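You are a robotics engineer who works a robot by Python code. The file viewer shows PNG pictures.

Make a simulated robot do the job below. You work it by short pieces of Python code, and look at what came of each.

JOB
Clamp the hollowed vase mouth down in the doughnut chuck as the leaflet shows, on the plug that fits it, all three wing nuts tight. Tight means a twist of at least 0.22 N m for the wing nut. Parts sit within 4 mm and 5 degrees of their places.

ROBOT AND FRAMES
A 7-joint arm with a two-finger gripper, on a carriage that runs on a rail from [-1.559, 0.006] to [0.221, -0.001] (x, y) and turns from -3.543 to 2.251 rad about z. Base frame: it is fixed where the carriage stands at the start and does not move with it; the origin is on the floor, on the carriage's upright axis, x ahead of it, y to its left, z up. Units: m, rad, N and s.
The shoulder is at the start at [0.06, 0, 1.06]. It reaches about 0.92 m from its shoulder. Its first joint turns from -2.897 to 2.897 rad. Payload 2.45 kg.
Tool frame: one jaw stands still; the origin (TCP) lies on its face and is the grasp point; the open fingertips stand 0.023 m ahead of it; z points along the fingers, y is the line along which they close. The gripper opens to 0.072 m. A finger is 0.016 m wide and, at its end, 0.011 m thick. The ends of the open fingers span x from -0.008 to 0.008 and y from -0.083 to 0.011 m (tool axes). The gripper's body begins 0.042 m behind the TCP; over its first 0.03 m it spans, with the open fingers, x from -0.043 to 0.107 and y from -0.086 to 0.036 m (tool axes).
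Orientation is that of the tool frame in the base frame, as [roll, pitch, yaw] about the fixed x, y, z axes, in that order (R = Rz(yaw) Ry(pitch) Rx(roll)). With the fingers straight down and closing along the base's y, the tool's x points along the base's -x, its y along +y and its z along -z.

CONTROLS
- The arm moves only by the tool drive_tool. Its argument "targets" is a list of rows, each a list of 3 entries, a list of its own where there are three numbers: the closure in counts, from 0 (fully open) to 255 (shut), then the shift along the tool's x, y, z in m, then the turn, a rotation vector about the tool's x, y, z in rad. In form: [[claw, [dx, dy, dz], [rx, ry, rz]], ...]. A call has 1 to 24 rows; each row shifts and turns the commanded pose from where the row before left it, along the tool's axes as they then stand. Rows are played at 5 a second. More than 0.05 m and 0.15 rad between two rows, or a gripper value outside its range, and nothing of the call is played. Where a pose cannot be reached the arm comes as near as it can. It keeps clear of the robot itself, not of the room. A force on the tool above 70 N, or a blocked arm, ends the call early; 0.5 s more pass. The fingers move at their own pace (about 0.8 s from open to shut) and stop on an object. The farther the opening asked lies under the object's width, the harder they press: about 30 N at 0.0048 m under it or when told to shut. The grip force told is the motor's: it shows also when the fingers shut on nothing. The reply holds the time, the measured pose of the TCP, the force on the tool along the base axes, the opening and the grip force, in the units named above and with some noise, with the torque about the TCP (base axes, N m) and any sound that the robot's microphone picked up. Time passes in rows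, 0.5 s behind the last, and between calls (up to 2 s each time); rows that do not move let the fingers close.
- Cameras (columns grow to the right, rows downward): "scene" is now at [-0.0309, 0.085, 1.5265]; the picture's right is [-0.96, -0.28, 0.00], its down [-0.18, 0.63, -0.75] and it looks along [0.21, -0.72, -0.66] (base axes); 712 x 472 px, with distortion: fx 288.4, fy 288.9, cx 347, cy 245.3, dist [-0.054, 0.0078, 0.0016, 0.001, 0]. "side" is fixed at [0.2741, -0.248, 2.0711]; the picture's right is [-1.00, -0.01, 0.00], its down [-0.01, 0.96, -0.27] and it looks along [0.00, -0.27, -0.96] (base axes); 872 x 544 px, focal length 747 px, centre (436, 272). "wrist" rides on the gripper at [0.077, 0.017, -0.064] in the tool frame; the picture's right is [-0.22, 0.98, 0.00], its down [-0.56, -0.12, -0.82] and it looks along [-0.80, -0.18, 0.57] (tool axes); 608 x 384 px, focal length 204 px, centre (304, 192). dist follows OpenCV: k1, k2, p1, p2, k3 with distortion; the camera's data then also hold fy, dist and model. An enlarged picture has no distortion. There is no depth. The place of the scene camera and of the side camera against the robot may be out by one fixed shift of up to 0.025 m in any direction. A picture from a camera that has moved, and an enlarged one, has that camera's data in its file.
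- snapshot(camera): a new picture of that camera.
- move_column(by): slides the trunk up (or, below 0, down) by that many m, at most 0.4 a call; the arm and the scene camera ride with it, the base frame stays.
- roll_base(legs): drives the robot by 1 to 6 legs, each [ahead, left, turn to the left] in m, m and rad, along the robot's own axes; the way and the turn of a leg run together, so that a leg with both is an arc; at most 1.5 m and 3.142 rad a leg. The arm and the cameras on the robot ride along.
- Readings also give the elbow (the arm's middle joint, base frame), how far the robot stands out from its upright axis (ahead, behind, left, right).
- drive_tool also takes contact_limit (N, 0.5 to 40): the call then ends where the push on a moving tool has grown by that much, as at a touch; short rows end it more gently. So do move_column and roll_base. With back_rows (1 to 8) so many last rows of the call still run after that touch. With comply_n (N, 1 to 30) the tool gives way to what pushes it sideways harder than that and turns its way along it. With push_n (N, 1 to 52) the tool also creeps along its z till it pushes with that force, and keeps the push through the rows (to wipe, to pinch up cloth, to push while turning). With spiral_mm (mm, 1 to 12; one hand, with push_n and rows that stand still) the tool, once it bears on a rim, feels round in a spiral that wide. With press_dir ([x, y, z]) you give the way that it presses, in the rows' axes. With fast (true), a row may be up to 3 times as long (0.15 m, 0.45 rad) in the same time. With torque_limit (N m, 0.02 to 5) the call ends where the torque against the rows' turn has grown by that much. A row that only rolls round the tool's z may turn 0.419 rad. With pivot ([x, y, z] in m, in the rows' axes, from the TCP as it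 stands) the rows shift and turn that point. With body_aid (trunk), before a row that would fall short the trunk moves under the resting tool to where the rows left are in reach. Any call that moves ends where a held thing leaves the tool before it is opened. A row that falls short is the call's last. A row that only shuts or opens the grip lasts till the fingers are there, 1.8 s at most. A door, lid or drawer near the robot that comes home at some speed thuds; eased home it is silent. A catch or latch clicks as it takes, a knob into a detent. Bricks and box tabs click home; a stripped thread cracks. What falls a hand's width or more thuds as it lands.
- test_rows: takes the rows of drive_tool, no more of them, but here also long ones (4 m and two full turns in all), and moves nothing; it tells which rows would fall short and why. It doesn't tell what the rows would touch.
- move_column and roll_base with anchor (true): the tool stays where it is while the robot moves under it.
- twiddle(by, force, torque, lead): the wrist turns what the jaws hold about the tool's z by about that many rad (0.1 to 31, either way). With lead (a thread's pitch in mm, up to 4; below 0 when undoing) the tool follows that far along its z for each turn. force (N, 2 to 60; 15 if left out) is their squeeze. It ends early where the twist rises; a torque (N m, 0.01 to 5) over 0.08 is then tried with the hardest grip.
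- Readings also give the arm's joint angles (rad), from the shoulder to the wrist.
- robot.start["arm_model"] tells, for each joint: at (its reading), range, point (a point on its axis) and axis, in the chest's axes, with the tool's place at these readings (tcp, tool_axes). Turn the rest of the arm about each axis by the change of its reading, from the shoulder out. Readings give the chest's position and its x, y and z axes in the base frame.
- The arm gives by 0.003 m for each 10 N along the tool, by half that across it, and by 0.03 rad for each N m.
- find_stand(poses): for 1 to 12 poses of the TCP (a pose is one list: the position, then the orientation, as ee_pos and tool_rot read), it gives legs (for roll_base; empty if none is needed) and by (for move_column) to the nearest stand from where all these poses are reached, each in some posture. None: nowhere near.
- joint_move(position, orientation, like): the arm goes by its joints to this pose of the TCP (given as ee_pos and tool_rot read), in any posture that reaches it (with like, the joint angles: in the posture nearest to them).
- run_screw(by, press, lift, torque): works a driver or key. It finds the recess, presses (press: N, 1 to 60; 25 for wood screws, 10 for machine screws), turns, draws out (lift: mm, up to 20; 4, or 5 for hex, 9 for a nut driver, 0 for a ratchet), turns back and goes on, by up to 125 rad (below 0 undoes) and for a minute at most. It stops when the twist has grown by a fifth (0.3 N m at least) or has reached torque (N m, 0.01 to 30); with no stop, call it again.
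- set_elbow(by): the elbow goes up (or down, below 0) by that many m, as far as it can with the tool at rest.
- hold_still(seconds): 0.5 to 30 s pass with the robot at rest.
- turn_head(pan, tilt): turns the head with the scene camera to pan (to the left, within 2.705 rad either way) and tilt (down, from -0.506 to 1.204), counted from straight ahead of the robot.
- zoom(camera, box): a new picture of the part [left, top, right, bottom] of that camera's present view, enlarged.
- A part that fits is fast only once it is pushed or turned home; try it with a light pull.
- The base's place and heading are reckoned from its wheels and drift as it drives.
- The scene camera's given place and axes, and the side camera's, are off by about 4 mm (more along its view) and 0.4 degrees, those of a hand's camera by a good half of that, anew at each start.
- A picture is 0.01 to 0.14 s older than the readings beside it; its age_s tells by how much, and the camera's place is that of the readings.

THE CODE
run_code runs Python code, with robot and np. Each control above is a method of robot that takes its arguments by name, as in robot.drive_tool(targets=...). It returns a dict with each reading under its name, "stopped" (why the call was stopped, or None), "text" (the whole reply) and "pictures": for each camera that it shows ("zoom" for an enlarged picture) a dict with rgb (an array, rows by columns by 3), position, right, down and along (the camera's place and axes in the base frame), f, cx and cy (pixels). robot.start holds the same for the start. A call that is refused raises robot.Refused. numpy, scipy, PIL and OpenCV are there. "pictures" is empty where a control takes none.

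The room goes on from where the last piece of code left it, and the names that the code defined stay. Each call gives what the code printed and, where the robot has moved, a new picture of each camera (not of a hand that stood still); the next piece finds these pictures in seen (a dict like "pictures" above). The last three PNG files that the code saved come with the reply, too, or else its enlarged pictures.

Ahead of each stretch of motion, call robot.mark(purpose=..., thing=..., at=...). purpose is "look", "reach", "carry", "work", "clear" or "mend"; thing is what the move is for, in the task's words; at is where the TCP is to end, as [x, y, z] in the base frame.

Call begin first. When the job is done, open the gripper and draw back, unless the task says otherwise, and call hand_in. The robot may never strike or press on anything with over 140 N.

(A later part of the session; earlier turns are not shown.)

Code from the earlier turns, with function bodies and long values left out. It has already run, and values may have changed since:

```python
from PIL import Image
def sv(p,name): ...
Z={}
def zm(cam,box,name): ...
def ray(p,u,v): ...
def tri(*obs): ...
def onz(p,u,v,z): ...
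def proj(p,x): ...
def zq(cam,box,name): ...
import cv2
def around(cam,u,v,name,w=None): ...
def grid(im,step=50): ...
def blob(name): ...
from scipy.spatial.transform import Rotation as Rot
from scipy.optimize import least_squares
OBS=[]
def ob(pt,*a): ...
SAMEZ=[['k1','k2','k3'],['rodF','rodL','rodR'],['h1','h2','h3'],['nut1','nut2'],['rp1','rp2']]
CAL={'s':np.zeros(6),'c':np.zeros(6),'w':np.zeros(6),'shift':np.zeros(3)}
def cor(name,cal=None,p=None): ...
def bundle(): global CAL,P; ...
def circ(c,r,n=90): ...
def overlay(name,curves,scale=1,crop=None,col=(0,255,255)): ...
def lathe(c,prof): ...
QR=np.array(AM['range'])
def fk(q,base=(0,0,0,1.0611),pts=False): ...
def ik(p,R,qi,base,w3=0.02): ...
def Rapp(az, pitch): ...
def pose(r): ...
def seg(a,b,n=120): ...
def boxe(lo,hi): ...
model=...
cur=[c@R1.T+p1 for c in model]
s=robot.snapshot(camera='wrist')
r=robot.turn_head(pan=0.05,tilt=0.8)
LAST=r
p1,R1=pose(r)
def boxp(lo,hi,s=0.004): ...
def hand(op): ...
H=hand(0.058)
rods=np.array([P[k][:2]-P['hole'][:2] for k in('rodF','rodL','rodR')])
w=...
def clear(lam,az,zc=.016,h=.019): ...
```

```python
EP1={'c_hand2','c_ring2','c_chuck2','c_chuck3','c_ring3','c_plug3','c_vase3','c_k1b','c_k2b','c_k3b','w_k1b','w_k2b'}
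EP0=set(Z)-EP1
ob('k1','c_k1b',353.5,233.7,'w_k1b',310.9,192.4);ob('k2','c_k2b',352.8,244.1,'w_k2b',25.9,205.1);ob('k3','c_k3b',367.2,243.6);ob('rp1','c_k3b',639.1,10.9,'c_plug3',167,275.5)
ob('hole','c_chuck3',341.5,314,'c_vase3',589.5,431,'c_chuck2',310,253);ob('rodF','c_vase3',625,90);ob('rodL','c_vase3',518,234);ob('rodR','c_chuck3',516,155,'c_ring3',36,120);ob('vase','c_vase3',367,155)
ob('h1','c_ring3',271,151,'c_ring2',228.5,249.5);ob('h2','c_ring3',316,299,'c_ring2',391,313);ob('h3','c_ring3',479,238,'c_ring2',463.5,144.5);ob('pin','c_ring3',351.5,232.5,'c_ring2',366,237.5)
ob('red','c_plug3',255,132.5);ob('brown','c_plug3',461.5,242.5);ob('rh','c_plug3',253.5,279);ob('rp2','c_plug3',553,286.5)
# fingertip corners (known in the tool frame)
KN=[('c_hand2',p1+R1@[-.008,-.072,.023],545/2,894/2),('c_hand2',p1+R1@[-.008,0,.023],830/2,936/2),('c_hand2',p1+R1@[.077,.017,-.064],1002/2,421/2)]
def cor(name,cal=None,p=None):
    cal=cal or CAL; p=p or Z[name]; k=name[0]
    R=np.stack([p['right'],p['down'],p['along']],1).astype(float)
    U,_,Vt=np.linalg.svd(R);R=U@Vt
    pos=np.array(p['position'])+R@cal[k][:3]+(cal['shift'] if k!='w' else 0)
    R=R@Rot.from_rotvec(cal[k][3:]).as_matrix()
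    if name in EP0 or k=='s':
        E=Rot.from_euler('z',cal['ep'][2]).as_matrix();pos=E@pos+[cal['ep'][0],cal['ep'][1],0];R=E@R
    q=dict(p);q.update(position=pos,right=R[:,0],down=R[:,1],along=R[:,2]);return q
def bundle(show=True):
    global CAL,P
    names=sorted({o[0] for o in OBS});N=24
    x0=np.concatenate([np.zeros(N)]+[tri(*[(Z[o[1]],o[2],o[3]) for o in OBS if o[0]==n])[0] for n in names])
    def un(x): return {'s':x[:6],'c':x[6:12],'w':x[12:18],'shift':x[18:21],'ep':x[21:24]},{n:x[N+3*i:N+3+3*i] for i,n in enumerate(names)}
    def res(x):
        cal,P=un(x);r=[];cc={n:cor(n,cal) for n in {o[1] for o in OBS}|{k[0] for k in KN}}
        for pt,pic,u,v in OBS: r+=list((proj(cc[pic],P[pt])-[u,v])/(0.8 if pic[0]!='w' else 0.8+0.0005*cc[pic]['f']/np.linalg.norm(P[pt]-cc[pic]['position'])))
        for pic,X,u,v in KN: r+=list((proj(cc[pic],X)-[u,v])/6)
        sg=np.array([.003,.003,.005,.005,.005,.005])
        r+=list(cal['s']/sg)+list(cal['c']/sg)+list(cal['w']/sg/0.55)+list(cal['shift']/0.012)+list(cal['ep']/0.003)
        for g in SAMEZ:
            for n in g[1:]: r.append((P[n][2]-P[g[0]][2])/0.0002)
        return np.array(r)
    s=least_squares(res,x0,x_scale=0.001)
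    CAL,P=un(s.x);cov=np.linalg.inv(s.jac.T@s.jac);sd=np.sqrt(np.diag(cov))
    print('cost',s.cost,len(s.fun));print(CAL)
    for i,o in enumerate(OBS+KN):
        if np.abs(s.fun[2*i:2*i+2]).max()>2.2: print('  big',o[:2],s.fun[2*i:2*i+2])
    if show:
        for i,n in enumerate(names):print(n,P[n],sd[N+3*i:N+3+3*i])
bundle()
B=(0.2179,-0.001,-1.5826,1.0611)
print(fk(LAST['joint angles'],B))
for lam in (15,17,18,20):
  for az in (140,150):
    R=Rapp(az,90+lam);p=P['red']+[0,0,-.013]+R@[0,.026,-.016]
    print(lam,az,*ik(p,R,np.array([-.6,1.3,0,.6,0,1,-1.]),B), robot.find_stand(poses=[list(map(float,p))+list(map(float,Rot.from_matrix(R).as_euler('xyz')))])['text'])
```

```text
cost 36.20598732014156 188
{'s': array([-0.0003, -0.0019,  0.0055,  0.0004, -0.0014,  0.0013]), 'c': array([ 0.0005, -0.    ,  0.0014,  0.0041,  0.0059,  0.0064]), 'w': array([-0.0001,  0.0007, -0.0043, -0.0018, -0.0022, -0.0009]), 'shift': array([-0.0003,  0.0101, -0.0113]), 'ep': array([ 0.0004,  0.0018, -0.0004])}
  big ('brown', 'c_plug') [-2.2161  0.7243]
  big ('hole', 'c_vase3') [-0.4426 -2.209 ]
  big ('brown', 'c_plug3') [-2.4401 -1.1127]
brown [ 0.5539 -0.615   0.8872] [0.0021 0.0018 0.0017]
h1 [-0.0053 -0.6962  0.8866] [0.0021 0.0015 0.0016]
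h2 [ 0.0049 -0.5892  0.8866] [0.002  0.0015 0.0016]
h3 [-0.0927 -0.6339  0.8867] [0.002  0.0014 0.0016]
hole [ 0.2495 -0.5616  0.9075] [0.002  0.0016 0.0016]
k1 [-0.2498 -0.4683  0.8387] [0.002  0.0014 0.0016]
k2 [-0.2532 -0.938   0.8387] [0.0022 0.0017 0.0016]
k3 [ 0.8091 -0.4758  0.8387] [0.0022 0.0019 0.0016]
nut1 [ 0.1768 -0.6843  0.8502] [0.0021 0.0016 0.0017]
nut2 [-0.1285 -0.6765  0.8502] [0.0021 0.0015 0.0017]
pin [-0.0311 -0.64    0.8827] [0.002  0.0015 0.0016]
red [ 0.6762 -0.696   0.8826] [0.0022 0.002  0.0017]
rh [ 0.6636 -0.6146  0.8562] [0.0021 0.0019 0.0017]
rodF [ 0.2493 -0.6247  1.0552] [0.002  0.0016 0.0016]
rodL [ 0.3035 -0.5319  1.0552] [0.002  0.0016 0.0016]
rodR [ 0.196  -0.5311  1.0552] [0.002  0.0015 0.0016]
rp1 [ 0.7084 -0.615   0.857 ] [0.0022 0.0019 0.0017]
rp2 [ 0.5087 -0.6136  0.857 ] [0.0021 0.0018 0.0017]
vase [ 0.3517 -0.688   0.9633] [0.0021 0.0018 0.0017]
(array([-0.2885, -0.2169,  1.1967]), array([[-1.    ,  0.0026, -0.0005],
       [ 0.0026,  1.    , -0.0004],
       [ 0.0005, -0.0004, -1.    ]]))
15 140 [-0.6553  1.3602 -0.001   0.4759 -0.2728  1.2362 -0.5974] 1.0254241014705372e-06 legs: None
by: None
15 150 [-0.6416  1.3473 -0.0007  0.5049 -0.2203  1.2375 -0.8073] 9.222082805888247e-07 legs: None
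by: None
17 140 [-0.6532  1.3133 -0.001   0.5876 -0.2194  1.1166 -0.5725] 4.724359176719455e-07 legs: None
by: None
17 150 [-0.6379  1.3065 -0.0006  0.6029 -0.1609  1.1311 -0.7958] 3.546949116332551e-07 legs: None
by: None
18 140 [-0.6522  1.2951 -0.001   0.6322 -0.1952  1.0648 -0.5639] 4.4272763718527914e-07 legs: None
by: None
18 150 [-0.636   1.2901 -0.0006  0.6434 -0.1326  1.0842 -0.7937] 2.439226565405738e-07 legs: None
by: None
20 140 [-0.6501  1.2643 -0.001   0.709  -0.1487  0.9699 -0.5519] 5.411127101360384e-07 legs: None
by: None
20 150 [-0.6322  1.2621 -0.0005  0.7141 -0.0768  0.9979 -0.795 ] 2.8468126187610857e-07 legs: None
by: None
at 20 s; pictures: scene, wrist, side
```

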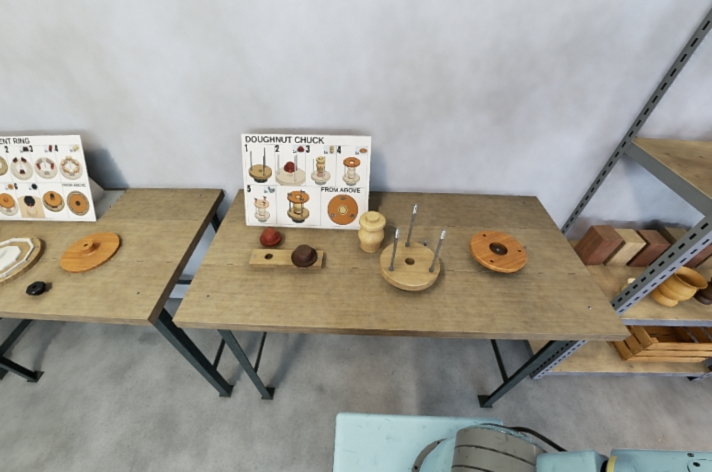

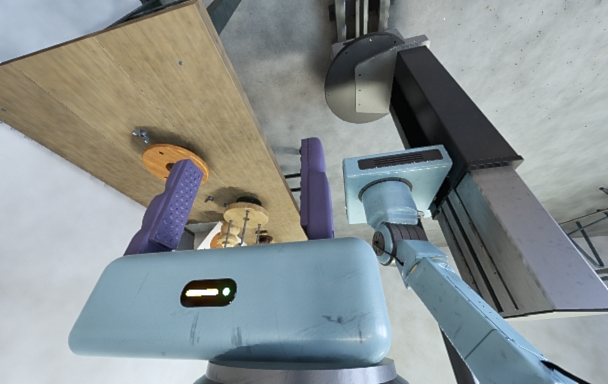

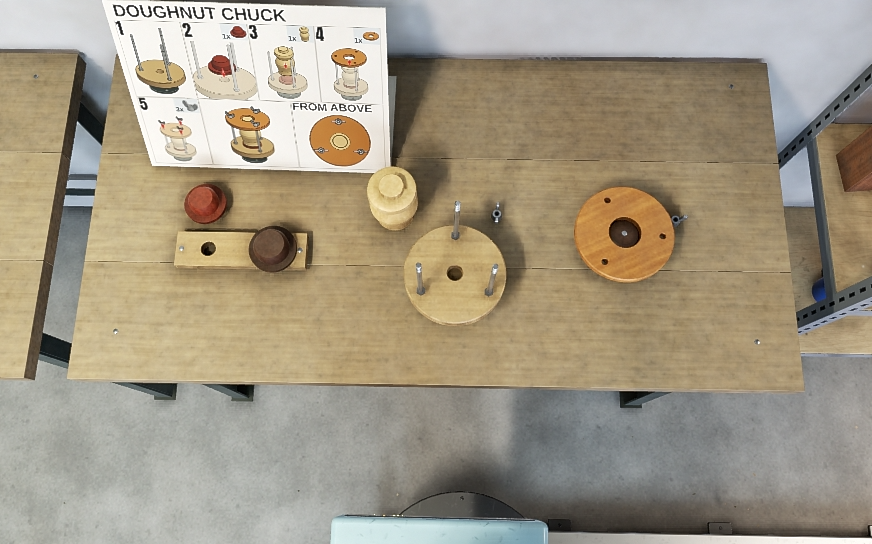

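```python
from scipy.interpolate import CubicSpline
from scipy.spatial.transform import Slerp
def rows_from(p,R,poses):
    out=[]
    for pp,RR,c in poses:
        out.append([float(c),[float(v) for v in R.T@(pp-p)],[float(v) for v in Rot.from_matrix(R.T@RR).as_rotvec()]]);p,R=pp,RR
    return out
def claw(op): return float(np.clip(255*(1-op/0.072),0,255))
def path(p,R,c,wps,v=0.04,w=0.13,sm=0.6,ease=True):
    # polyline through waypoints (p,R,claw), corners rounded, resampled with easing
    W=[(np.array(p),R,c)]+[(np.array(a,float),b,d) for a,b,d in wps]
    s=np.cumsum([0]+[max(np.linalg.norm(b[0]-a[0])/v,Rot.from_matrix(a[1].T@b[1]).magnitude()/w,1e-3) for a,b in zip(W,W[1:])])
    sl=Slerp(s,Rot.from_matrix([a[1] for a in W]));PP=np.array([a[0] for a in W]);L=s[-1]
    n=int(np.ceil(L+(1.0 if ease and L>1.5 else 0)))
    st=np.ones(n)
    if ease and n>=3: st[0]=st[-1]=0.5
    ts=np.minimum(np.cumsum(st)/st.sum()*L,L);out=[]
    for t in ts:
        h=min(sm,t,L-t);tt=np.clip(np.linspace(t-h,t+h,15),0,L)
        out.append((np.array([np.interp(tt,s,PP[:,i]).mean() for i in range(3)]),sl(tt).mean().as_matrix(),np.interp(t,s,[a[2] for a in W])))
    return out
for lam in (15,17,19,22,26):
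    Rg=Rapp(146,90+lam);pg=P['red']+[0,0,-.013]+Rg@[0,.026,-.016]
    wps=[([0.1,-0.45,1.17],Rapp(160,98),0),([0.45,-0.56,1.08],Rg,0),(pg-Rg[:,2]*0.08,Rg,0),(pg,Rg,0)]
    t=robot.test_rows(targets=rows_from(p1,R1,[(np.array(a),b,c) for a,b,c in wps]));print(lam,t['text'])
```

```text
15 would fall short: row 3, 4 (row 3: joint 1 at its end (1 is at the shoulder); short by 0.223 m and 0.0 rad; another posture of the arm reaches the last pose; with body_aid the robot looks for a place from which the rows are in reach)
17 would fall short: row 3, 4 (row 3: joint 1 at its end (1 is at the shoulder); short by 0.212 m and 0.0 rad; another posture of the arm reaches the last pose; with body_aid the robot looks for a place from which the rows are in reach)
19 would fall short: row 3, 4 (row 3: joint 1 at its end (1 is at the shoulder); short by 0.204 m and 0.0 rad; another posture of the arm reaches the last pose; with body_aid the robot looks for a place from which the rows are in reach)
22 would fall short: row 3, 4 (row 3: joint 1 at its end (1 is at the shoulder); short by 0.189 m and 0.0 rad; another posture of the arm reaches the last pose; with body_aid the robot looks for a place from which the rows are in reach)
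26 would fall short: row 3, 4 (row 3: joint 1 at its end (1 is at the shoulder); short by 0.17 m and 0.0 rad; another posture of the arm reaches the last pose; with body_aid the robot looks for a place from which the rows are in reach)
at 20 s; pictures: scene, wrist, side
```

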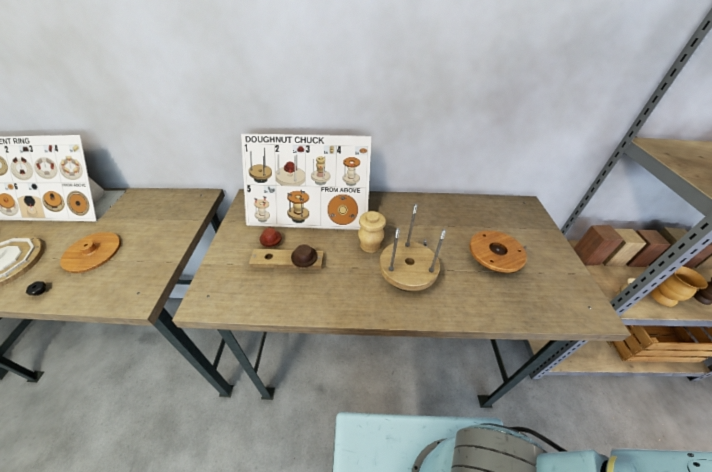

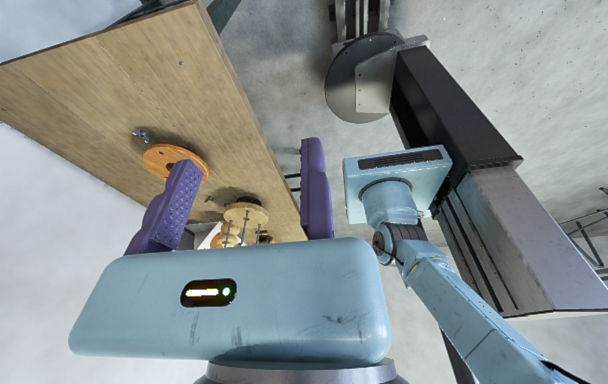

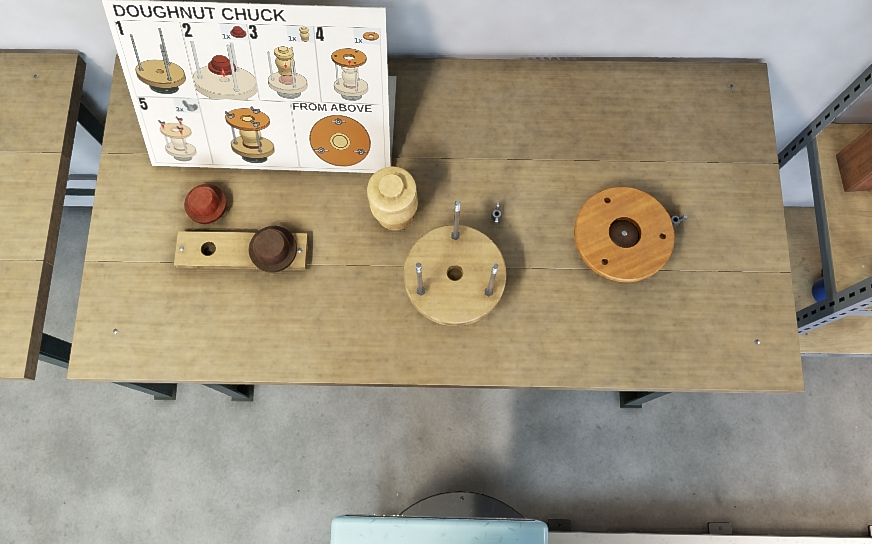

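```python
Rg=Rapp(146,107);qa=np.array(LAST['joint angles'])
pv=np.array([0.38,-0.52,1.13])
qb,e=ik(pv,Rg,np.array([-.4,.5,0,1.5,0,1,-1.]),B);print(qb,e)
for t in np.linspace(0,1,11):
    p,R,pts=fk(qa+(qb-qa)*t,B,True);d=(pv-p1)/np.linalg.norm(pv-p1);o=p-p1
    print(round(t,1),p,R[:,2],pts[3],round(np.linalg.norm(o-d*(o@d)),3))
```

```text
[-0.2817  0.2805 -0.0001  1.8404  0.0151  0.945  -1.1209] 3.0059847916474475e-07
0.0 [-0.2885 -0.2169  1.1967] [-0.0005 -0.0004 -1.    ] [-0.0426 -0.0024  1.3697] 0.001
0.1 [-0.2416 -0.257   1.2603] [-0.0826 -0.1445 -0.9861] [-0.004   0.0041  1.3973] 0.07
0.2 [-0.1814 -0.2991  1.3137] [-0.1398 -0.2627 -0.9547] [0.0367 0.0035 1.4209] 0.132
0.3 [-0.1104 -0.3429  1.3512] [-0.1675 -0.3527 -0.9206] [ 0.0777 -0.0041  1.4399] 0.178
0.4 [-0.0327 -0.3872  1.3689] [-0.1657 -0.4131 -0.8955] [ 0.1175 -0.0187  1.4541] 0.205
0.5 [ 0.0475 -0.4298  1.3651] [-0.1377 -0.4429 -0.886 ] [ 0.1545 -0.0398  1.4633] 0.211
0.6 [ 0.126  -0.4678  1.341 ] [-0.0884 -0.4414 -0.8929] [ 0.1873 -0.0664  1.4676] 0.196
0.7 [ 0.1997 -0.4979  1.2998] [-0.0226 -0.4091 -0.9122] [ 0.2147 -0.0975  1.4671] 0.163
0.8 [ 0.2668 -0.5175  1.2466] [ 0.0561 -0.3482 -0.9357] [ 0.2358 -0.1318  1.4621] 0.116
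0.9 [ 0.3267 -0.5249  1.1878] [ 0.1451 -0.2639 -0.9536] [ 0.25   -0.168   1.4531] 0.06
1.0 [ 0.38 -0.52  1.13] [ 0.2424 -0.1635 -0.9563] [ 0.2569 -0.2048  1.4405] 0.0
at 20 s; pictures: none, as the robot has not moved
```

```python
def ik(p,R,qi,base,w3=0.02):
    qi=np.array(qi,float)
    def f(q):
        pp,RR=fk(q,base);return np.concatenate([(pp-p)*10,Rot.from_matrix(RR@R.T).as_rotvec()*2,[w3*(q[2]-qi[2])],0.001*(q-qi)])
    s=least_squares(f,np.clip(qi,QR[:,0]+1e-3,QR[:,1]-1e-3),bounds=(QR[:,0],QR[:,1]));return s.x,np.linalg.norm(s.fun[:6])
fl=lambda a:[float(v) for v in a]
pv=np.array([0.36,-0.52,1.14])
qb,e=ik(pv,Rg,np.array([-.8,.5,-0.55,1.5,0,1,-1.]),B);print(qb,e)
d=(pv-p1)/np.linalg.norm(pv-p1);dev=0
for t in np.linspace(0,1,21):
    o=fk(qa+(qb-qa)*t,B)[0]-p1;dev=max(dev,np.linalg.norm(o-d*(o@d)))
print(dev)
robot.mark(purpose='reach',thing='plug',at=[0.68,-0.67,0.885])
r=robot.joint_move(position=fl(pv),orientation=fl(Rot.from_matrix(Rg).as_euler('xyz')),like=fl(qb));print(r['text']);LAST=r
p1,R1=pose(r)
for lam in (15,17,19,22,26):
    Rg_=Rapp(146,90+lam);pg=P['red']+[0,0,-.013]+Rg_@[0,.026,-.016]
    wps=[(pg-Rg_[:,2]*0.06,Rg_,0),(pg,Rg_,0)]
    t=robot.test_rows(targets=rows_from(p1,R1,wps));print(lam,t['text'])
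w=robot.snapshot(camera='wrist')['pictures']['wrist'];print(w['position'],R1.T@(w['position']-p1),fk(r['joint angles'],B)[0])
```

```text
[-0.6802  0.2941 -0.5497  1.8381  0.1957  1.0506 -1.3787] 5.196381727939733e-07
0.1829853571616477
t: 23.4
ee_pos: [0.3597, -0.5199, 1.1418]
tool_rot: [3.141, 0.297, 2.551]
wrist_force: [0.0, 0.4, -1.1]
wrist_torque: [-0.02, -0.02, -0.02]
opening: 0.0718
gripper_force: 0.1
joint angles: [-0.663, 0.291, -0.529, 1.836, 0.187, 1.049, -1.37]
elbow: [0.2932, -0.189, 1.4381]
trunk travel left (down, up): [-0.544, 0.046]
robot x, y, heading: [0.2167, 0.0002, -1.581]
stands out: [0.594, 0.228, 0.229, 1.988]
chest position: [0.218, -0.001, 1.061]
chest axes: [[-0.0118, -0.9999, 0.0], [0.9999, -0.0118, 0.0001], [-0.0001, 0.0, 1.0]]
head pan, tilt: [0.052, 0.799]
15 every row is in reach
17 every row is in reach
19 every row is in reach
22 every row is in reach
26 every row is in reach
[ 0.291  -0.4537  1.179 ] [ 0.0789  0.0168 -0.063 ] [ 0.3596 -0.5204  1.1408]
at 23 s; pictures: scene, wrist, side
```

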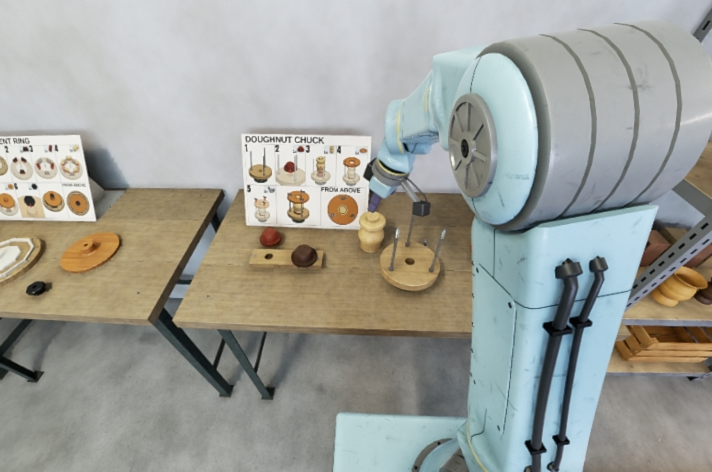

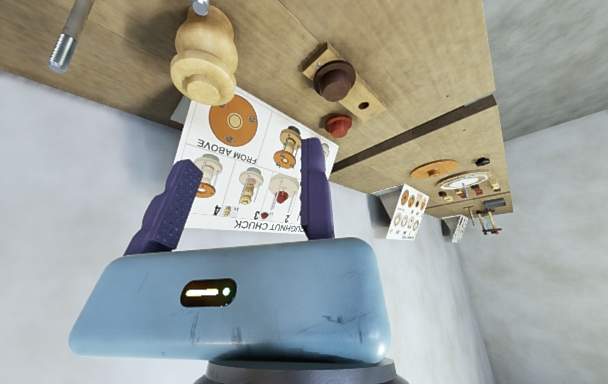

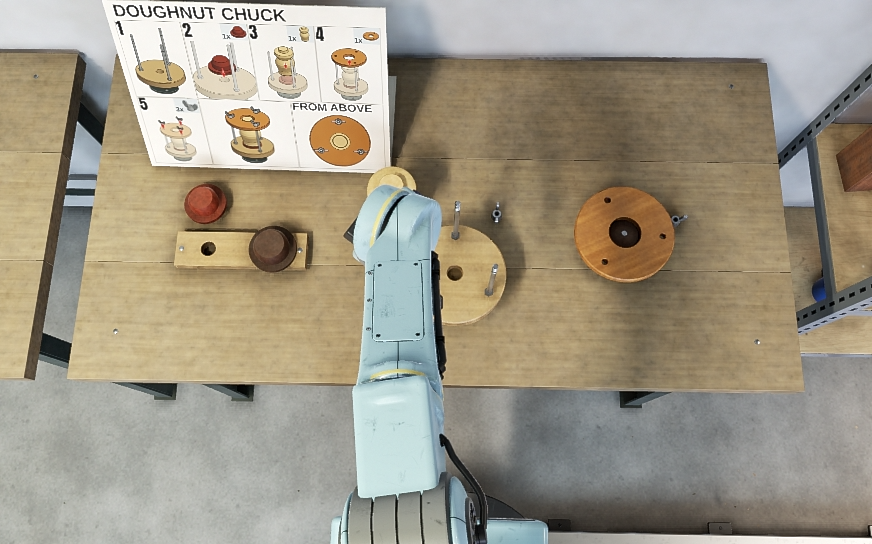

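```python
around('scene',402,180,'c_hand3',w=150);Image.fromarray(overlay('c_hand3',[v@R1.T+p1 for v in hand(0.072).values()],2,col=(255,0,0))).save('a.png')
around('wrist',340,85,'w_a');around('wrist',345,115,'w_b');around('wrist',202,70,'w_c',w=120);around('wrist',62,55,'w_d')
def tile(names,nc=2):
    ims=[Z[n]['rgb'] if isinstance(n,str) else n for n in names];h=max(i.shape[0] for i in ims);w=max(i.shape[1] for i in ims);h=-(-h//100)*100;w=-(-w//100)*100
    out=np.zeros((h*(-(-len(ims)//nc)),w*nc,3),np.uint8)
    for k,i in enumerate(ims): out[h*(k//nc):h*(k//nc)+i.shape[0],w*(k%nc):w*(k%nc)+i.shape[1]]=i
    print('tile',w,h);return out
Image.fromarray(tile(['w_a','w_b','w_c','w_d'])).save('b.png')
for pic,ks in [('w_a',['brown','rh','rp2']),('w_b',['red','rh','rp1']),('w_c',['vase']),('w_d',['rodF'])]:
    for k in ks: print(pic,k,proj(cor(pic),P[k]))
```

```text
tile 700 400
w_a brown [281.1535 230.5082]
w_a rh [450.5752 311.759 ]
w_a rp2 [178.9347  67.9515]
w_b red [274.9596 302.3921]
w_b rh [420.5752 131.759 ]
w_b rp1 [477.7751 185.2219]
w_c vase [315.7153 308.1467]
w_d rodF [287.5331 263.423 ]
at 23 s; pictures: a.png, b.png
```

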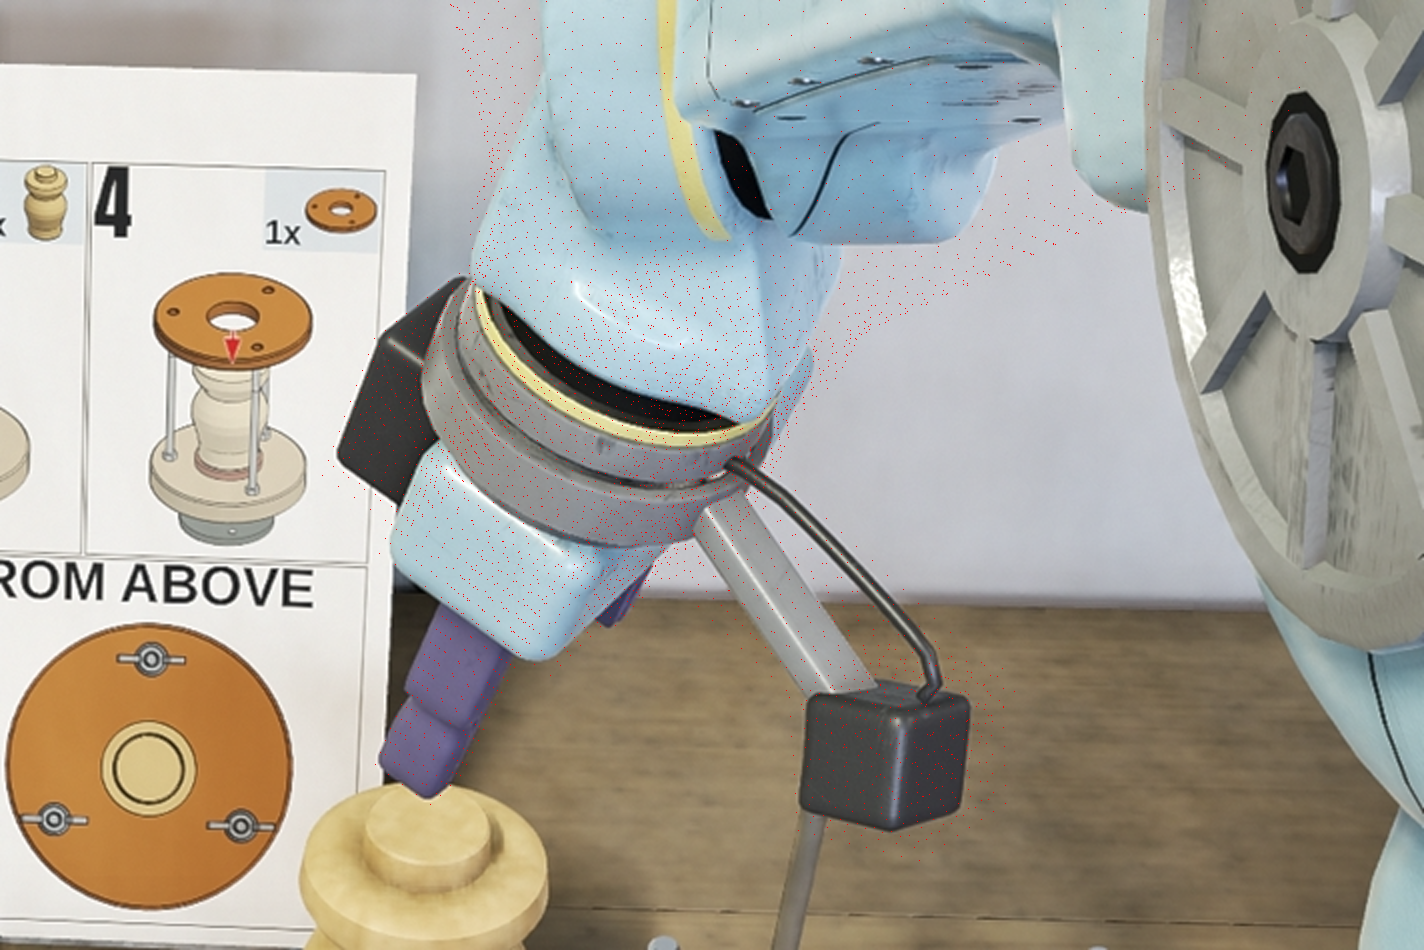

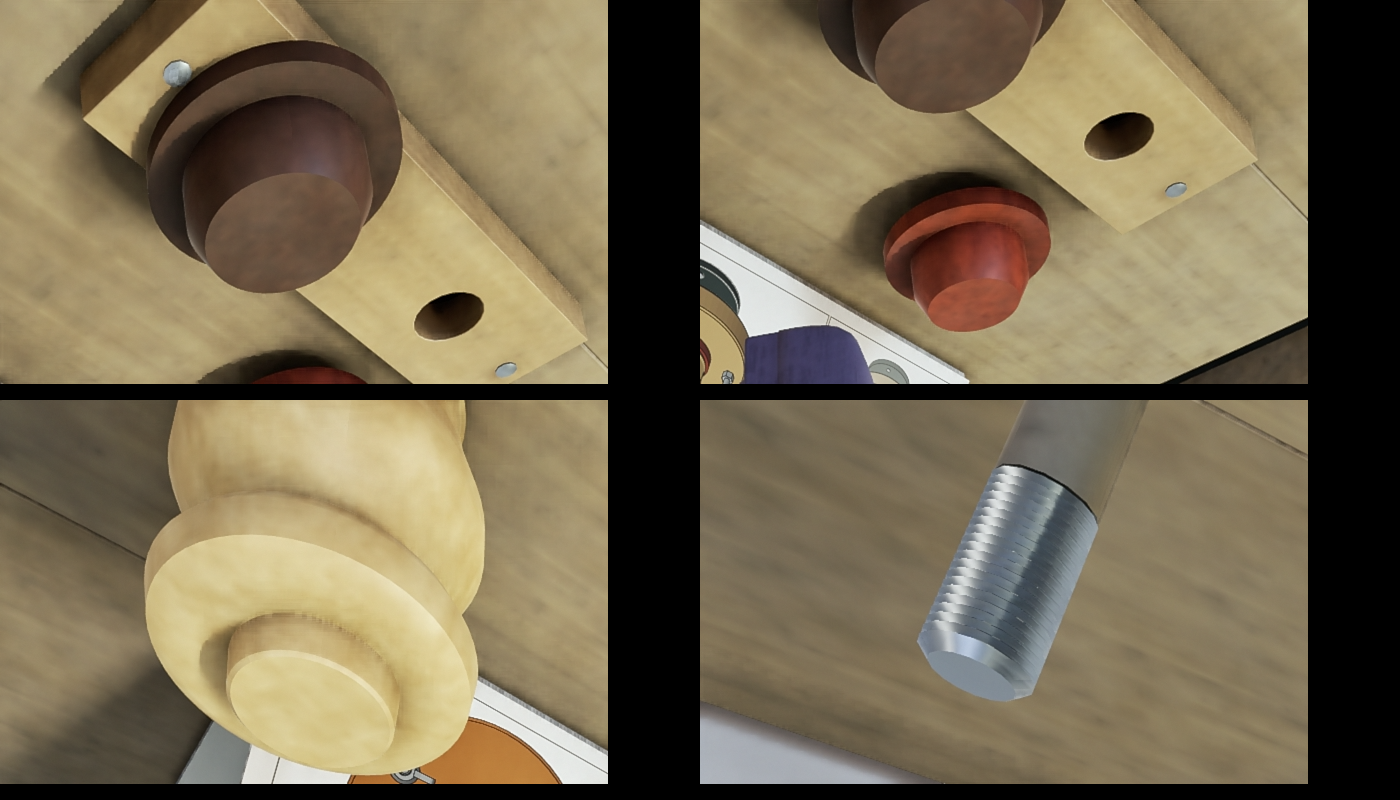

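```python
ob('brown','w_a',283.5,233);ob('rh','w_a',449,316);ob('rp2','w_a',177,73);ob('rp1','w_b',476,189.5);ob('red','w_b',272.5,305.5);ob('vase','w_c',310,312);ob('rodF','w_d',271,275)
bundle()
CL=0.0
def go(wps,start=None,v=0.04,w=0.13,sm=0.6,hold=0,quiet=False,ease=True,**kw):
    global LAST,CL,CMD
    p,R=start or pose(LAST)
    ps=path(p,R,CL,wps,v,w,sm,ease);ps+= [ps[-1]]*hold
    rows=rows_from(p,R,ps)
    for i in range(0,len(rows),24):
        r=robot.drive_tool(targets=rows[i:i+24],**kw);LAST=r
        if r['stopped']:break
    CL=ps[-1][2];CMD=(ps[-1][0],ps[-1][1])
    pm,Rm=pose(r)
    if not quiet: print(len(rows),'rows;',brief(r),'\n err',pm-CMD[0],Rot.from_matrix(Rm@CMD[1].T).as_rotvec())
    return r
def brief(r):
    skip=('elbow','trunk','robot x','stands','chest','head pan')
    return '; '.join(l for l in r['text'].split('\n') if not l.startswith(skip))
Rg=Rapp(142,104)
pg=P['red']+[0,0,-.016]+Rg@[0,.029,-.019]
pre=pg+[0,0,.04]
print(robot.test_rows(targets=rows_from(p1,R1,[(pre+[-.04,.04,.05],Rg,0),(pre,Rg,0),(pg,Rg,0),(pg-Rg[:,1]*.006,Rg,0)]))['text'])
print(ik(pg-Rg[:,1]*.006,Rg,[-.6,1.3,0,.6,0,1,-1.],B))
```

```text
cost 40.13130807112054 202
{'s': array([ 0.    , -0.002 ,  0.0052,  0.0004, -0.0014,  0.0015]), 'c': array([ 0.0005, -0.0004,  0.0011,  0.004 ,  0.006 ,  0.0066]), 'w': array([-0.0003, -0.0007, -0.005 , -0.002 , -0.0032, -0.0019]), 'shift': array([-0.0021,  0.0099, -0.0114]), 'ep': array([ 0.0005,  0.0018, -0.0004])}
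  big ('brown', 'c_plug') [-2.4137  0.7541]
  big ('brown', 'c_plug3') [-2.3566 -1.0273]
brown [ 0.5518 -0.615   0.8879] [0.0011 0.0014 0.0014]
h1 [-0.0072 -0.6963  0.8871] [0.0009 0.0011 0.0014]
h2 [ 0.0031 -0.5893  0.8871] [0.001  0.0011 0.0014]
h3 [-0.0945 -0.634   0.8872] [0.001  0.0011 0.0014]
hole [ 0.2476 -0.5618  0.9079] [0.001  0.0012 0.0014]
k1 [-0.2515 -0.4683  0.8393] [0.001  0.001  0.0014]
k2 [-0.255  -0.9378  0.8393] [0.001  0.0012 0.0014]
k3 [ 0.8072 -0.476   0.8393] [0.0014 0.0015 0.0014]
nut1 [ 0.1749 -0.6845  0.8506] [0.001  0.0012 0.0015]
nut2 [-0.1303 -0.6765  0.8506] [0.001  0.0011 0.0015]
pin [-0.0329 -0.64    0.8832] [0.001  0.0011 0.0014]
red [ 0.6742 -0.6963  0.8831] [0.0012 0.0015 0.0014]
rh [ 0.6617 -0.6149  0.8567] [0.0012 0.0015 0.0014]
rodF [ 0.2474 -0.6248  1.0557] [0.001  0.0012 0.0013]
rodL [ 0.3016 -0.5321  1.0557] [0.0011 0.0012 0.0013]
rodR [ 0.1942 -0.5312  1.0558] [0.001  0.0012 0.0013]
rp1 [ 0.7064 -0.6153  0.8576] [0.0012 0.0015 0.0014]
rp2 [ 0.5068 -0.6138  0.8576] [0.0011 0.0013 0.0014]
vase [ 0.3497 -0.6881  0.9637] [0.001  0.0014 0.0014]
every row is in reach
(array([-0.6472,  1.3781, -0.001 ,  0.4316, -0.2867,  1.2927, -0.659 ]), np.float64(1.5509773438563517e-06))
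at 23 s; pictures: scene, wrist, side
```

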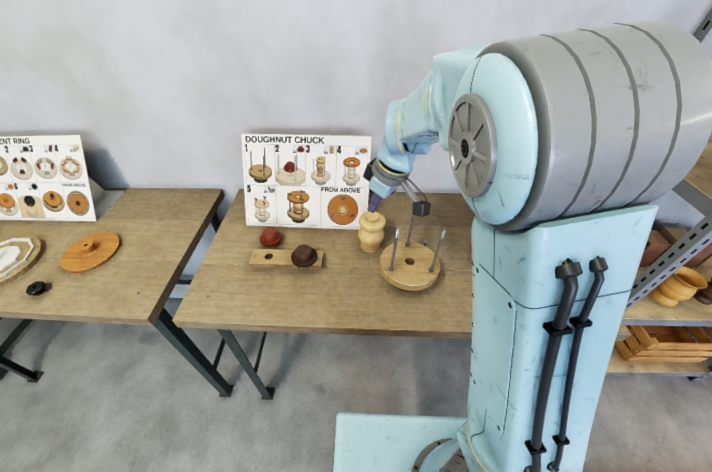

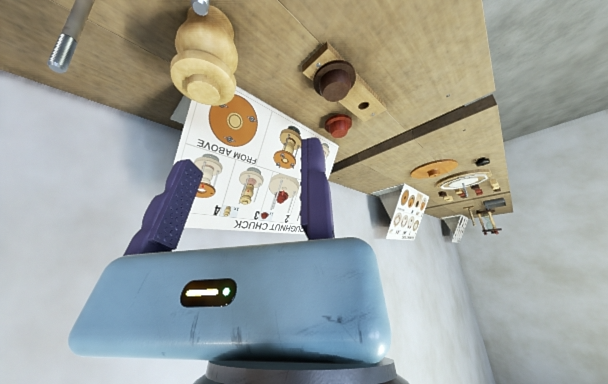

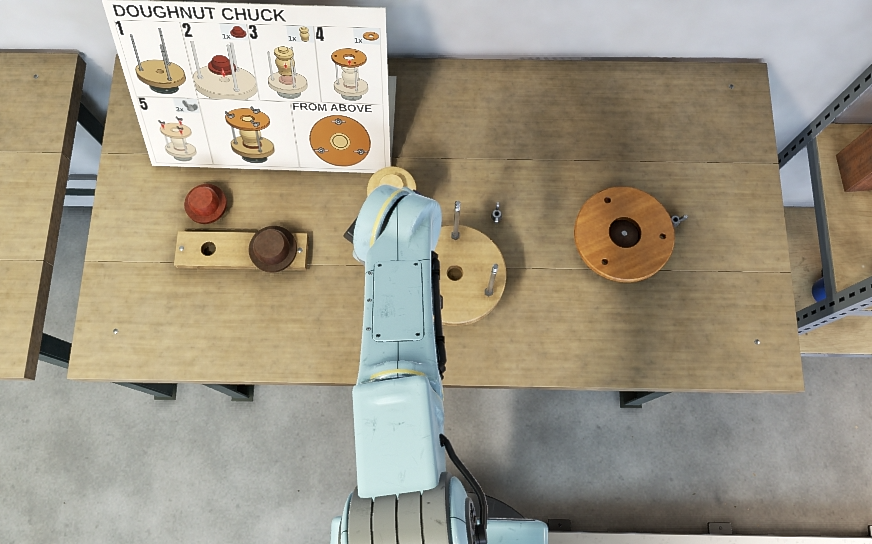

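```python
Rg=Rapp(142,105)
pg=P['red']+[0,0,-.016]+Rg@[0,.029,-.019]
pre=pg+[0,0,.03]
robot.mark(purpose='reach',thing='plug',at=fl(pg))
r=go([(pre+[-.035,.03,.05],Rg,claw(.064)),(pre,Rg,claw(.064))])
p1,R1=pose(r)
zq('wrist',[150,60,390,212],'w_red1');print(R1.T@(Z['w_red1']['position']-p1))
PLUG=[(0.0193,0),(0.0238,-0.012),(0.0238,-0.024),(0.036,-0.024),(0.036,-0.032)]
def fingers(r):
    p,R=pose(r);op=r['opening']
    return [c@R.T+p for c in boxe([-.008,0,-.023],[.008,.011,.023])+boxe([-.008,-op-.011,-.023],[.008,-op,.023])]
def lathe(c,prof,n=200): return [circ(np.array(c)+[0,0,dz],r,n) for r,dz in prof]
Image.fromarray(overlay('w_red1',lathe(P['red'],PLUG)+fingers(r),2)).save('a.png')
```

```text
12 rows; t: 26.3; ee_pos: [0.6869, -0.6706, 0.9161]; tool_rot: [-3.139, 0.259, 2.48]; wrist_force: [0.0, 0.6, 0.2]; wrist_torque: [0.0, -0.01, 0.0]; opening: 0.0646; gripper_force: 0.1; joint angles: [-0.754, 1.325, -0.468, 0.515, 0.206, 1.314, -0.799]; joints allow a turn about the tool's z of: [4.014, -2.269] 
 err [-0.0013 -0.0002  0.0007] [-0.0003  0.0037  0.001 ]
[ 0.0778  0.0163 -0.0634]
at 26 s; pictures: scene, wrist, side, a.png
```

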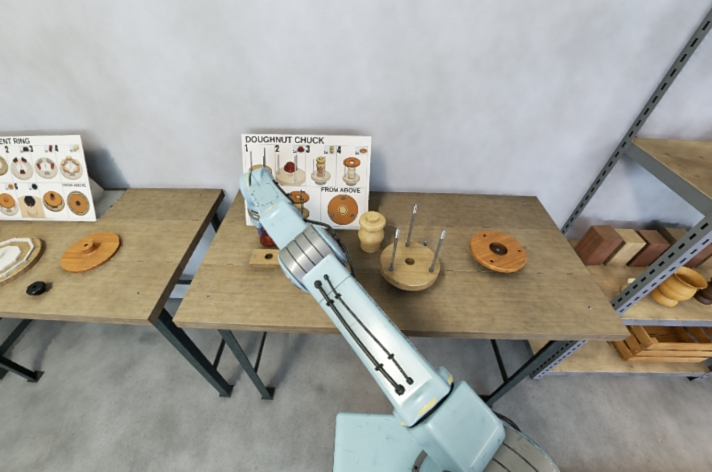

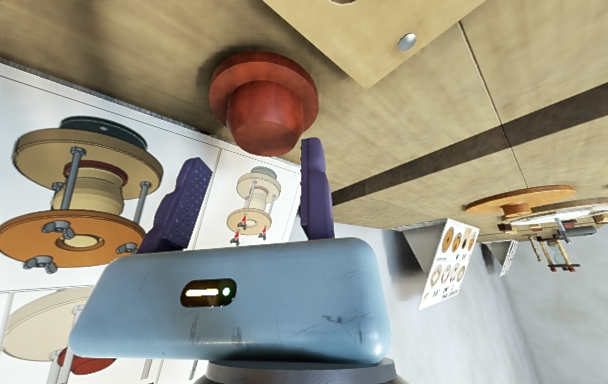

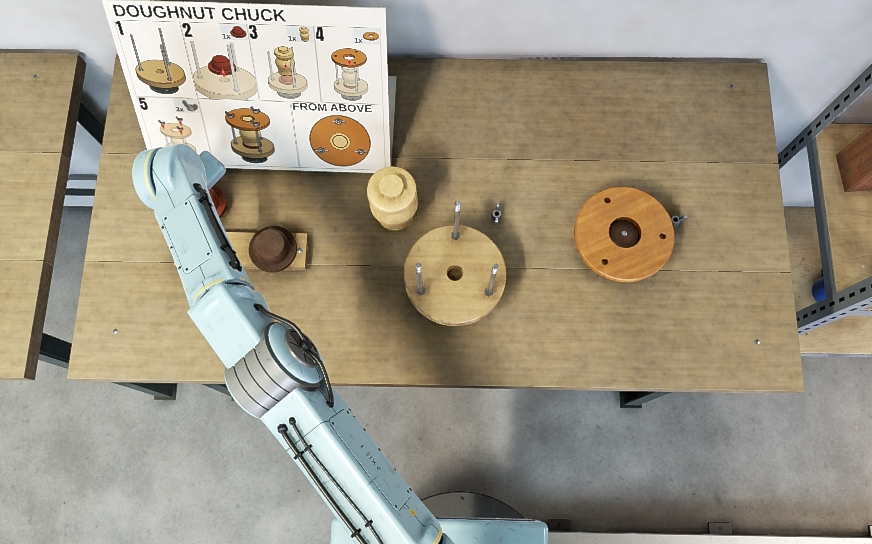

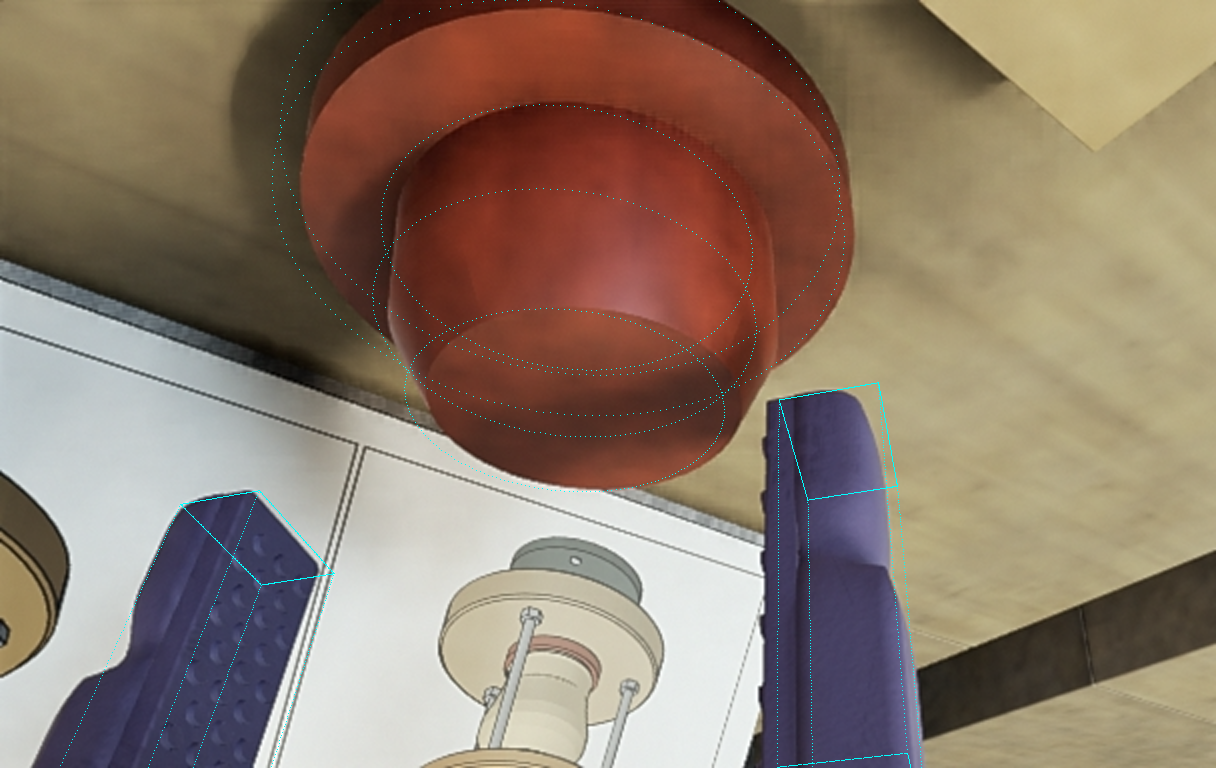

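```python
around('wrist',195,180,'w_m1');around('wrist',185,225,'w_m2');around('wrist',310,160,'w_f1');around('wrist',310,215,'w_f2')
def br(im,g=0.6): return (255*(im/255.)**g).astype(np.uint8)
Image.fromarray(tile([br(Z[k]['rgb']) for k in ['w_m1','w_m2','w_f1','w_f2']])).save('a.png')
for k in ['w_m1','w_m2','w_f1','w_f2']:print(Z[k]['f'],Z[k]['cx'],Z[k]['cy'],Z[k]['position'])
w=Z['w_m1'];print((R1.T@np.stack([w['right'],w['down'],w['along']],1)).T)
```

```text
tile 700 400
1223.0 961.0 264.0 [ 0.6249 -0.6014  0.9574]
1223.0 1021.0 -6.0 [ 0.6249 -0.6014  0.9574]
1223.0 271.0 384.0 [ 0.6249 -0.6014  0.9574]
1223.0 271.0 54.0 [ 0.6249 -0.6014  0.9574]
[[-0.218   0.976  -0.0004]
 [-0.5583 -0.1251 -0.8201]
 [-0.8004 -0.1786  0.5722]]
at 26 s; pictures: a.png
```

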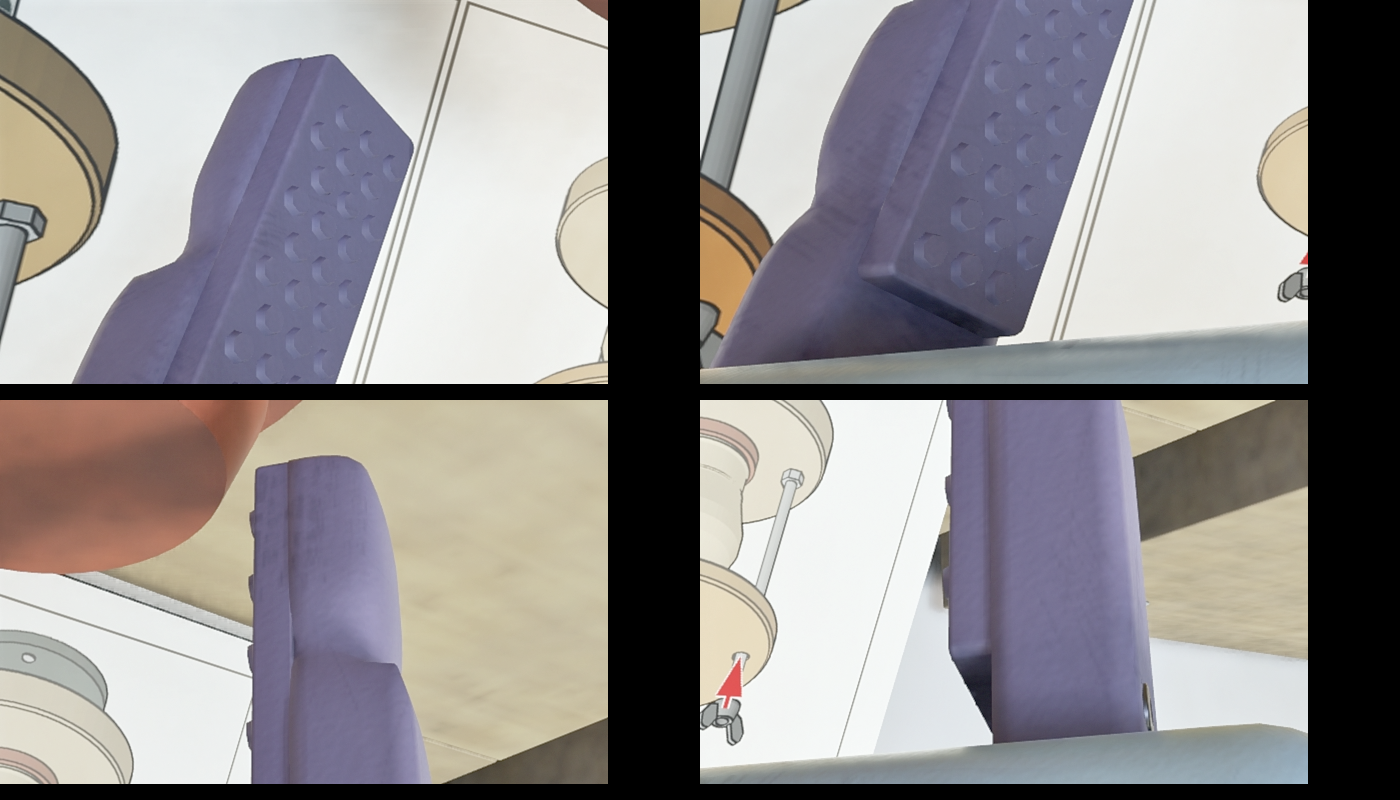

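```python
RC0=np.array([[-0.217,0.9762,0.0],[-0.560,-0.1245,-0.819],[-0.7996,-0.178,0.5736]]).T
U,_,Vt=np.linalg.svd(RC0);RC0=U@Vt
def tcam(name,x=None,T=None):
    x=TC if x is None else x;R=RC0@Rot.from_rotvec(x[3:6]).as_matrix();pos=np.array(x[:3])
    if T is not None: pos=T[0]+T[1]@pos;R=T[1]@R
    q=dict(Z[name]);q.update(position=pos,right=R[:,0],down=R[:,1],along=R[:,2]);return q
def res(x):
    zr,ins,hw=x[6:9];r=[]
    for pic,X,uv in [('w_m1',[hw,-.0646-ins,.023],(333,52)),('w_m1',[-hw,-.0646-ins,.023],(415,146)),('w_m2',[hw,-.0646-ins,zr],(189,277)),('w_m2',[-hw,-.0646-ins,zr],(321,339)),('w_f1',[hw,ins,.023],(255,67)),('w_f2',[hw,ins,zr],(249,255)),('w_ring',[hw,-.0718-ins,.023],(404.5,222)),('w_ring',[-hw,-.0718-ins,.023],(478,299))]:
        r+=list((proj(tcam(pic,x),X)-uv)/1.0)
    return np.array(r+list(x[3:6]/0.004)+[(zr+.023)/.003,ins/.0005,(hw-.008)/.0003]+list((x[:3]-[.078,.017,-.0635])/.004))
s=least_squares(res,[.078,.017,-.064,0,0,0,-.023,0,.008],x_scale=.001);TC=s.x;print(s.x,s.fun,np.sqrt(np.diag(np.linalg.inv(s.jac.T@s.jac))))
def fitcirc(cam,pts,z):
    X=np.array([onz(cam,u,v,z) for u,v in pts])[:,:2]
    A=np.c_[2*X,np.ones(len(X))];s=np.linalg.lstsq(A,(X**2).sum(1),rcond=None)[0];r=np.sqrt(s[2]+s[0]**2+s[1]**2)
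    return np.array([s[0],s[1],z]),round(float(r),5),round(float(np.std(np.linalg.norm(X-s[:2],axis=1))),5)
cam=tcam('w_red1',T=(p1,R1))
fp=np.array([(301,185),(330,95),(420,30),(540,8),(700,45),(810,125),(854,235),(820,325),(775,368),(330,270),(385,335)])/2
tp=np.array([(427,385),(470,330),(570,308),(680,340),(742,415),(700,468),(600,490),(500,468)])/2
for dz in (-.002,0,.002):
    print(fitcirc(cam,fp,P['red'][2]-.024+dz),fitcirc(cam,tp,P['red'][2]+dz))
print(P['red'])
print(fitcirc(cor('s_plug'),[(180.5,208),(258,131),(341,200),(262,283),(204,152),(205,264)],P['red'][2]-.024))
```

```text
[ 0.083   0.0186 -0.0686  0.0027  0.0016 -0.001  -0.0311  0.0005  0.0076] [ 0.2785  0.2589  1.3116 -0.6725  1.4256 -1.929  -1.0531  0.8533 -0.1437
 -1.3352 -0.0073  1.2216 -1.7631  0.5073 -0.5989  1.444   0.6745  0.4103
 -0.2436 -2.7136  0.9098 -1.3669  1.2406  0.4073 -1.2664] [0.0009 0.0006 0.001  0.0019 0.0022 0.001  0.0006 0.0003 0.0001]
(array([ 0.6782, -0.6955,  0.8571]), 0.03615, 0.00025) (array([ 0.679 , -0.6968,  0.8811]), 0.01984, 0.00041)
(array([ 0.6771, -0.6936,  0.8591]), 0.03546, 0.00024) (array([ 0.6776, -0.6943,  0.8831]), 0.01934, 0.0004)
(array([ 0.676 , -0.6916,  0.8611]), 0.03476, 0.00024) (array([ 0.6761, -0.6917,  0.8851]), 0.01884, 0.00039)
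[ 0.6742 -0.6963  0.8831]
(array([ 0.6742, -0.6961,  0.8591]), 0.03568, 0.00071)
at 26 s; pictures: none, as the robot has not moved
```

```python
red=np.array([0.6775,-0.6943,0.8828])
g=lambda gap,dz:red+[0,0,-.0155+dz]+Rg@[0,.0238+gap,-.019]
robot.mark(purpose='reach',thing='plug',at=fl(g(0,0)))
r=go([(g(.003,.016),Rg,CL),(g(.002,.003),Rg,claw(.060)),(g(0,0),Rg,claw(.056))],v=0.01,sm=.3,contact_limit=6)
if not r['stopped']:
    r=robot.drive_tool(targets=[[claw(.051),[0,0,0],[0,0,0]],[claw(.047),[0,0,0],[0,0,0]],[claw(.040),[0,0,0],[0,0,0]]]);LAST=r;CL=claw(.040);print(brief(r))
def overlay(name,curves,scale=1,crop=None,col=(0,255,255),cam=None,g=1):
    p=cam or cor(name);im=cv2.resize(br(p['rgb'],g),None,fx=scale,fy=scale,interpolation=cv2.INTER_CUBIC)
    for c in curves:
        uv=proj(p,c)*scale-0.5
        for q in uv:
            if abs(q).max()<1e4: cv2.circle(im,(int(round(q[0])),int(round(q[1]))),0,col,-1)
    if crop is not None:
        c0,w,h=crop;q=proj(p,c0)*scale
        im=cv2.copyMakeBorder(im,h,h,w,w,cv2.BORDER_CONSTANT)
        x,y=int(q[0])+w//2,int(q[1])+h//2;im=im[y:y+h,x:x+w]
    return im
WP={}
def wz(box,name):
    zq('wrist',box,name);WP[name]=pose(LAST);return tcam(name,T=WP[name])
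cam=wz([150,60,390,212],'w_red2')
Image.fromarray(overlay('w_red2',lathe(red,PLUG)+fingers(LAST),2,cam=cam)).save('a.png')
```

```text
5 rows; t: 27.9; ee_pos: [0.6898, -0.6728, 0.8849]; tool_rot: [-3.139, 0.262, 2.472]; wrist_force: [0.9, 1.0, 2.5]; wrist_torque: [0.0, -0.02, 0.02]; opening: 0.0555; gripper_force: 0.0; joint angles: [-0.745, 1.386, -0.461, 0.469, 0.213, 1.285, -0.77]; joints allow a turn about the tool's z of: [3.84, -2.269] 
 err [ 0.0015 -0.0003 -0.0008] [-0.0021  0.0014 -0.007 ]
t: 29.1; ee_pos: [0.6893, -0.6749, 0.8855]; tool_rot: [-3.14, 0.268, 2.471]; wrist_force: [-0.3, 0.1, 3.9]; mean force: [0.09, -0.1, 3.06]; wrist_torque: [-0.07, 0.11, 0.01]; opening: 0.0472; gripper_force: 28.4; joint angles: [-0.745, 1.379, -0.456, 0.485, 0.218, 1.271, -0.773]; joints allow a turn about the tool's z of: [3.84, -2.269]
at 29 s; pictures: scene, wrist, side, a.png
```

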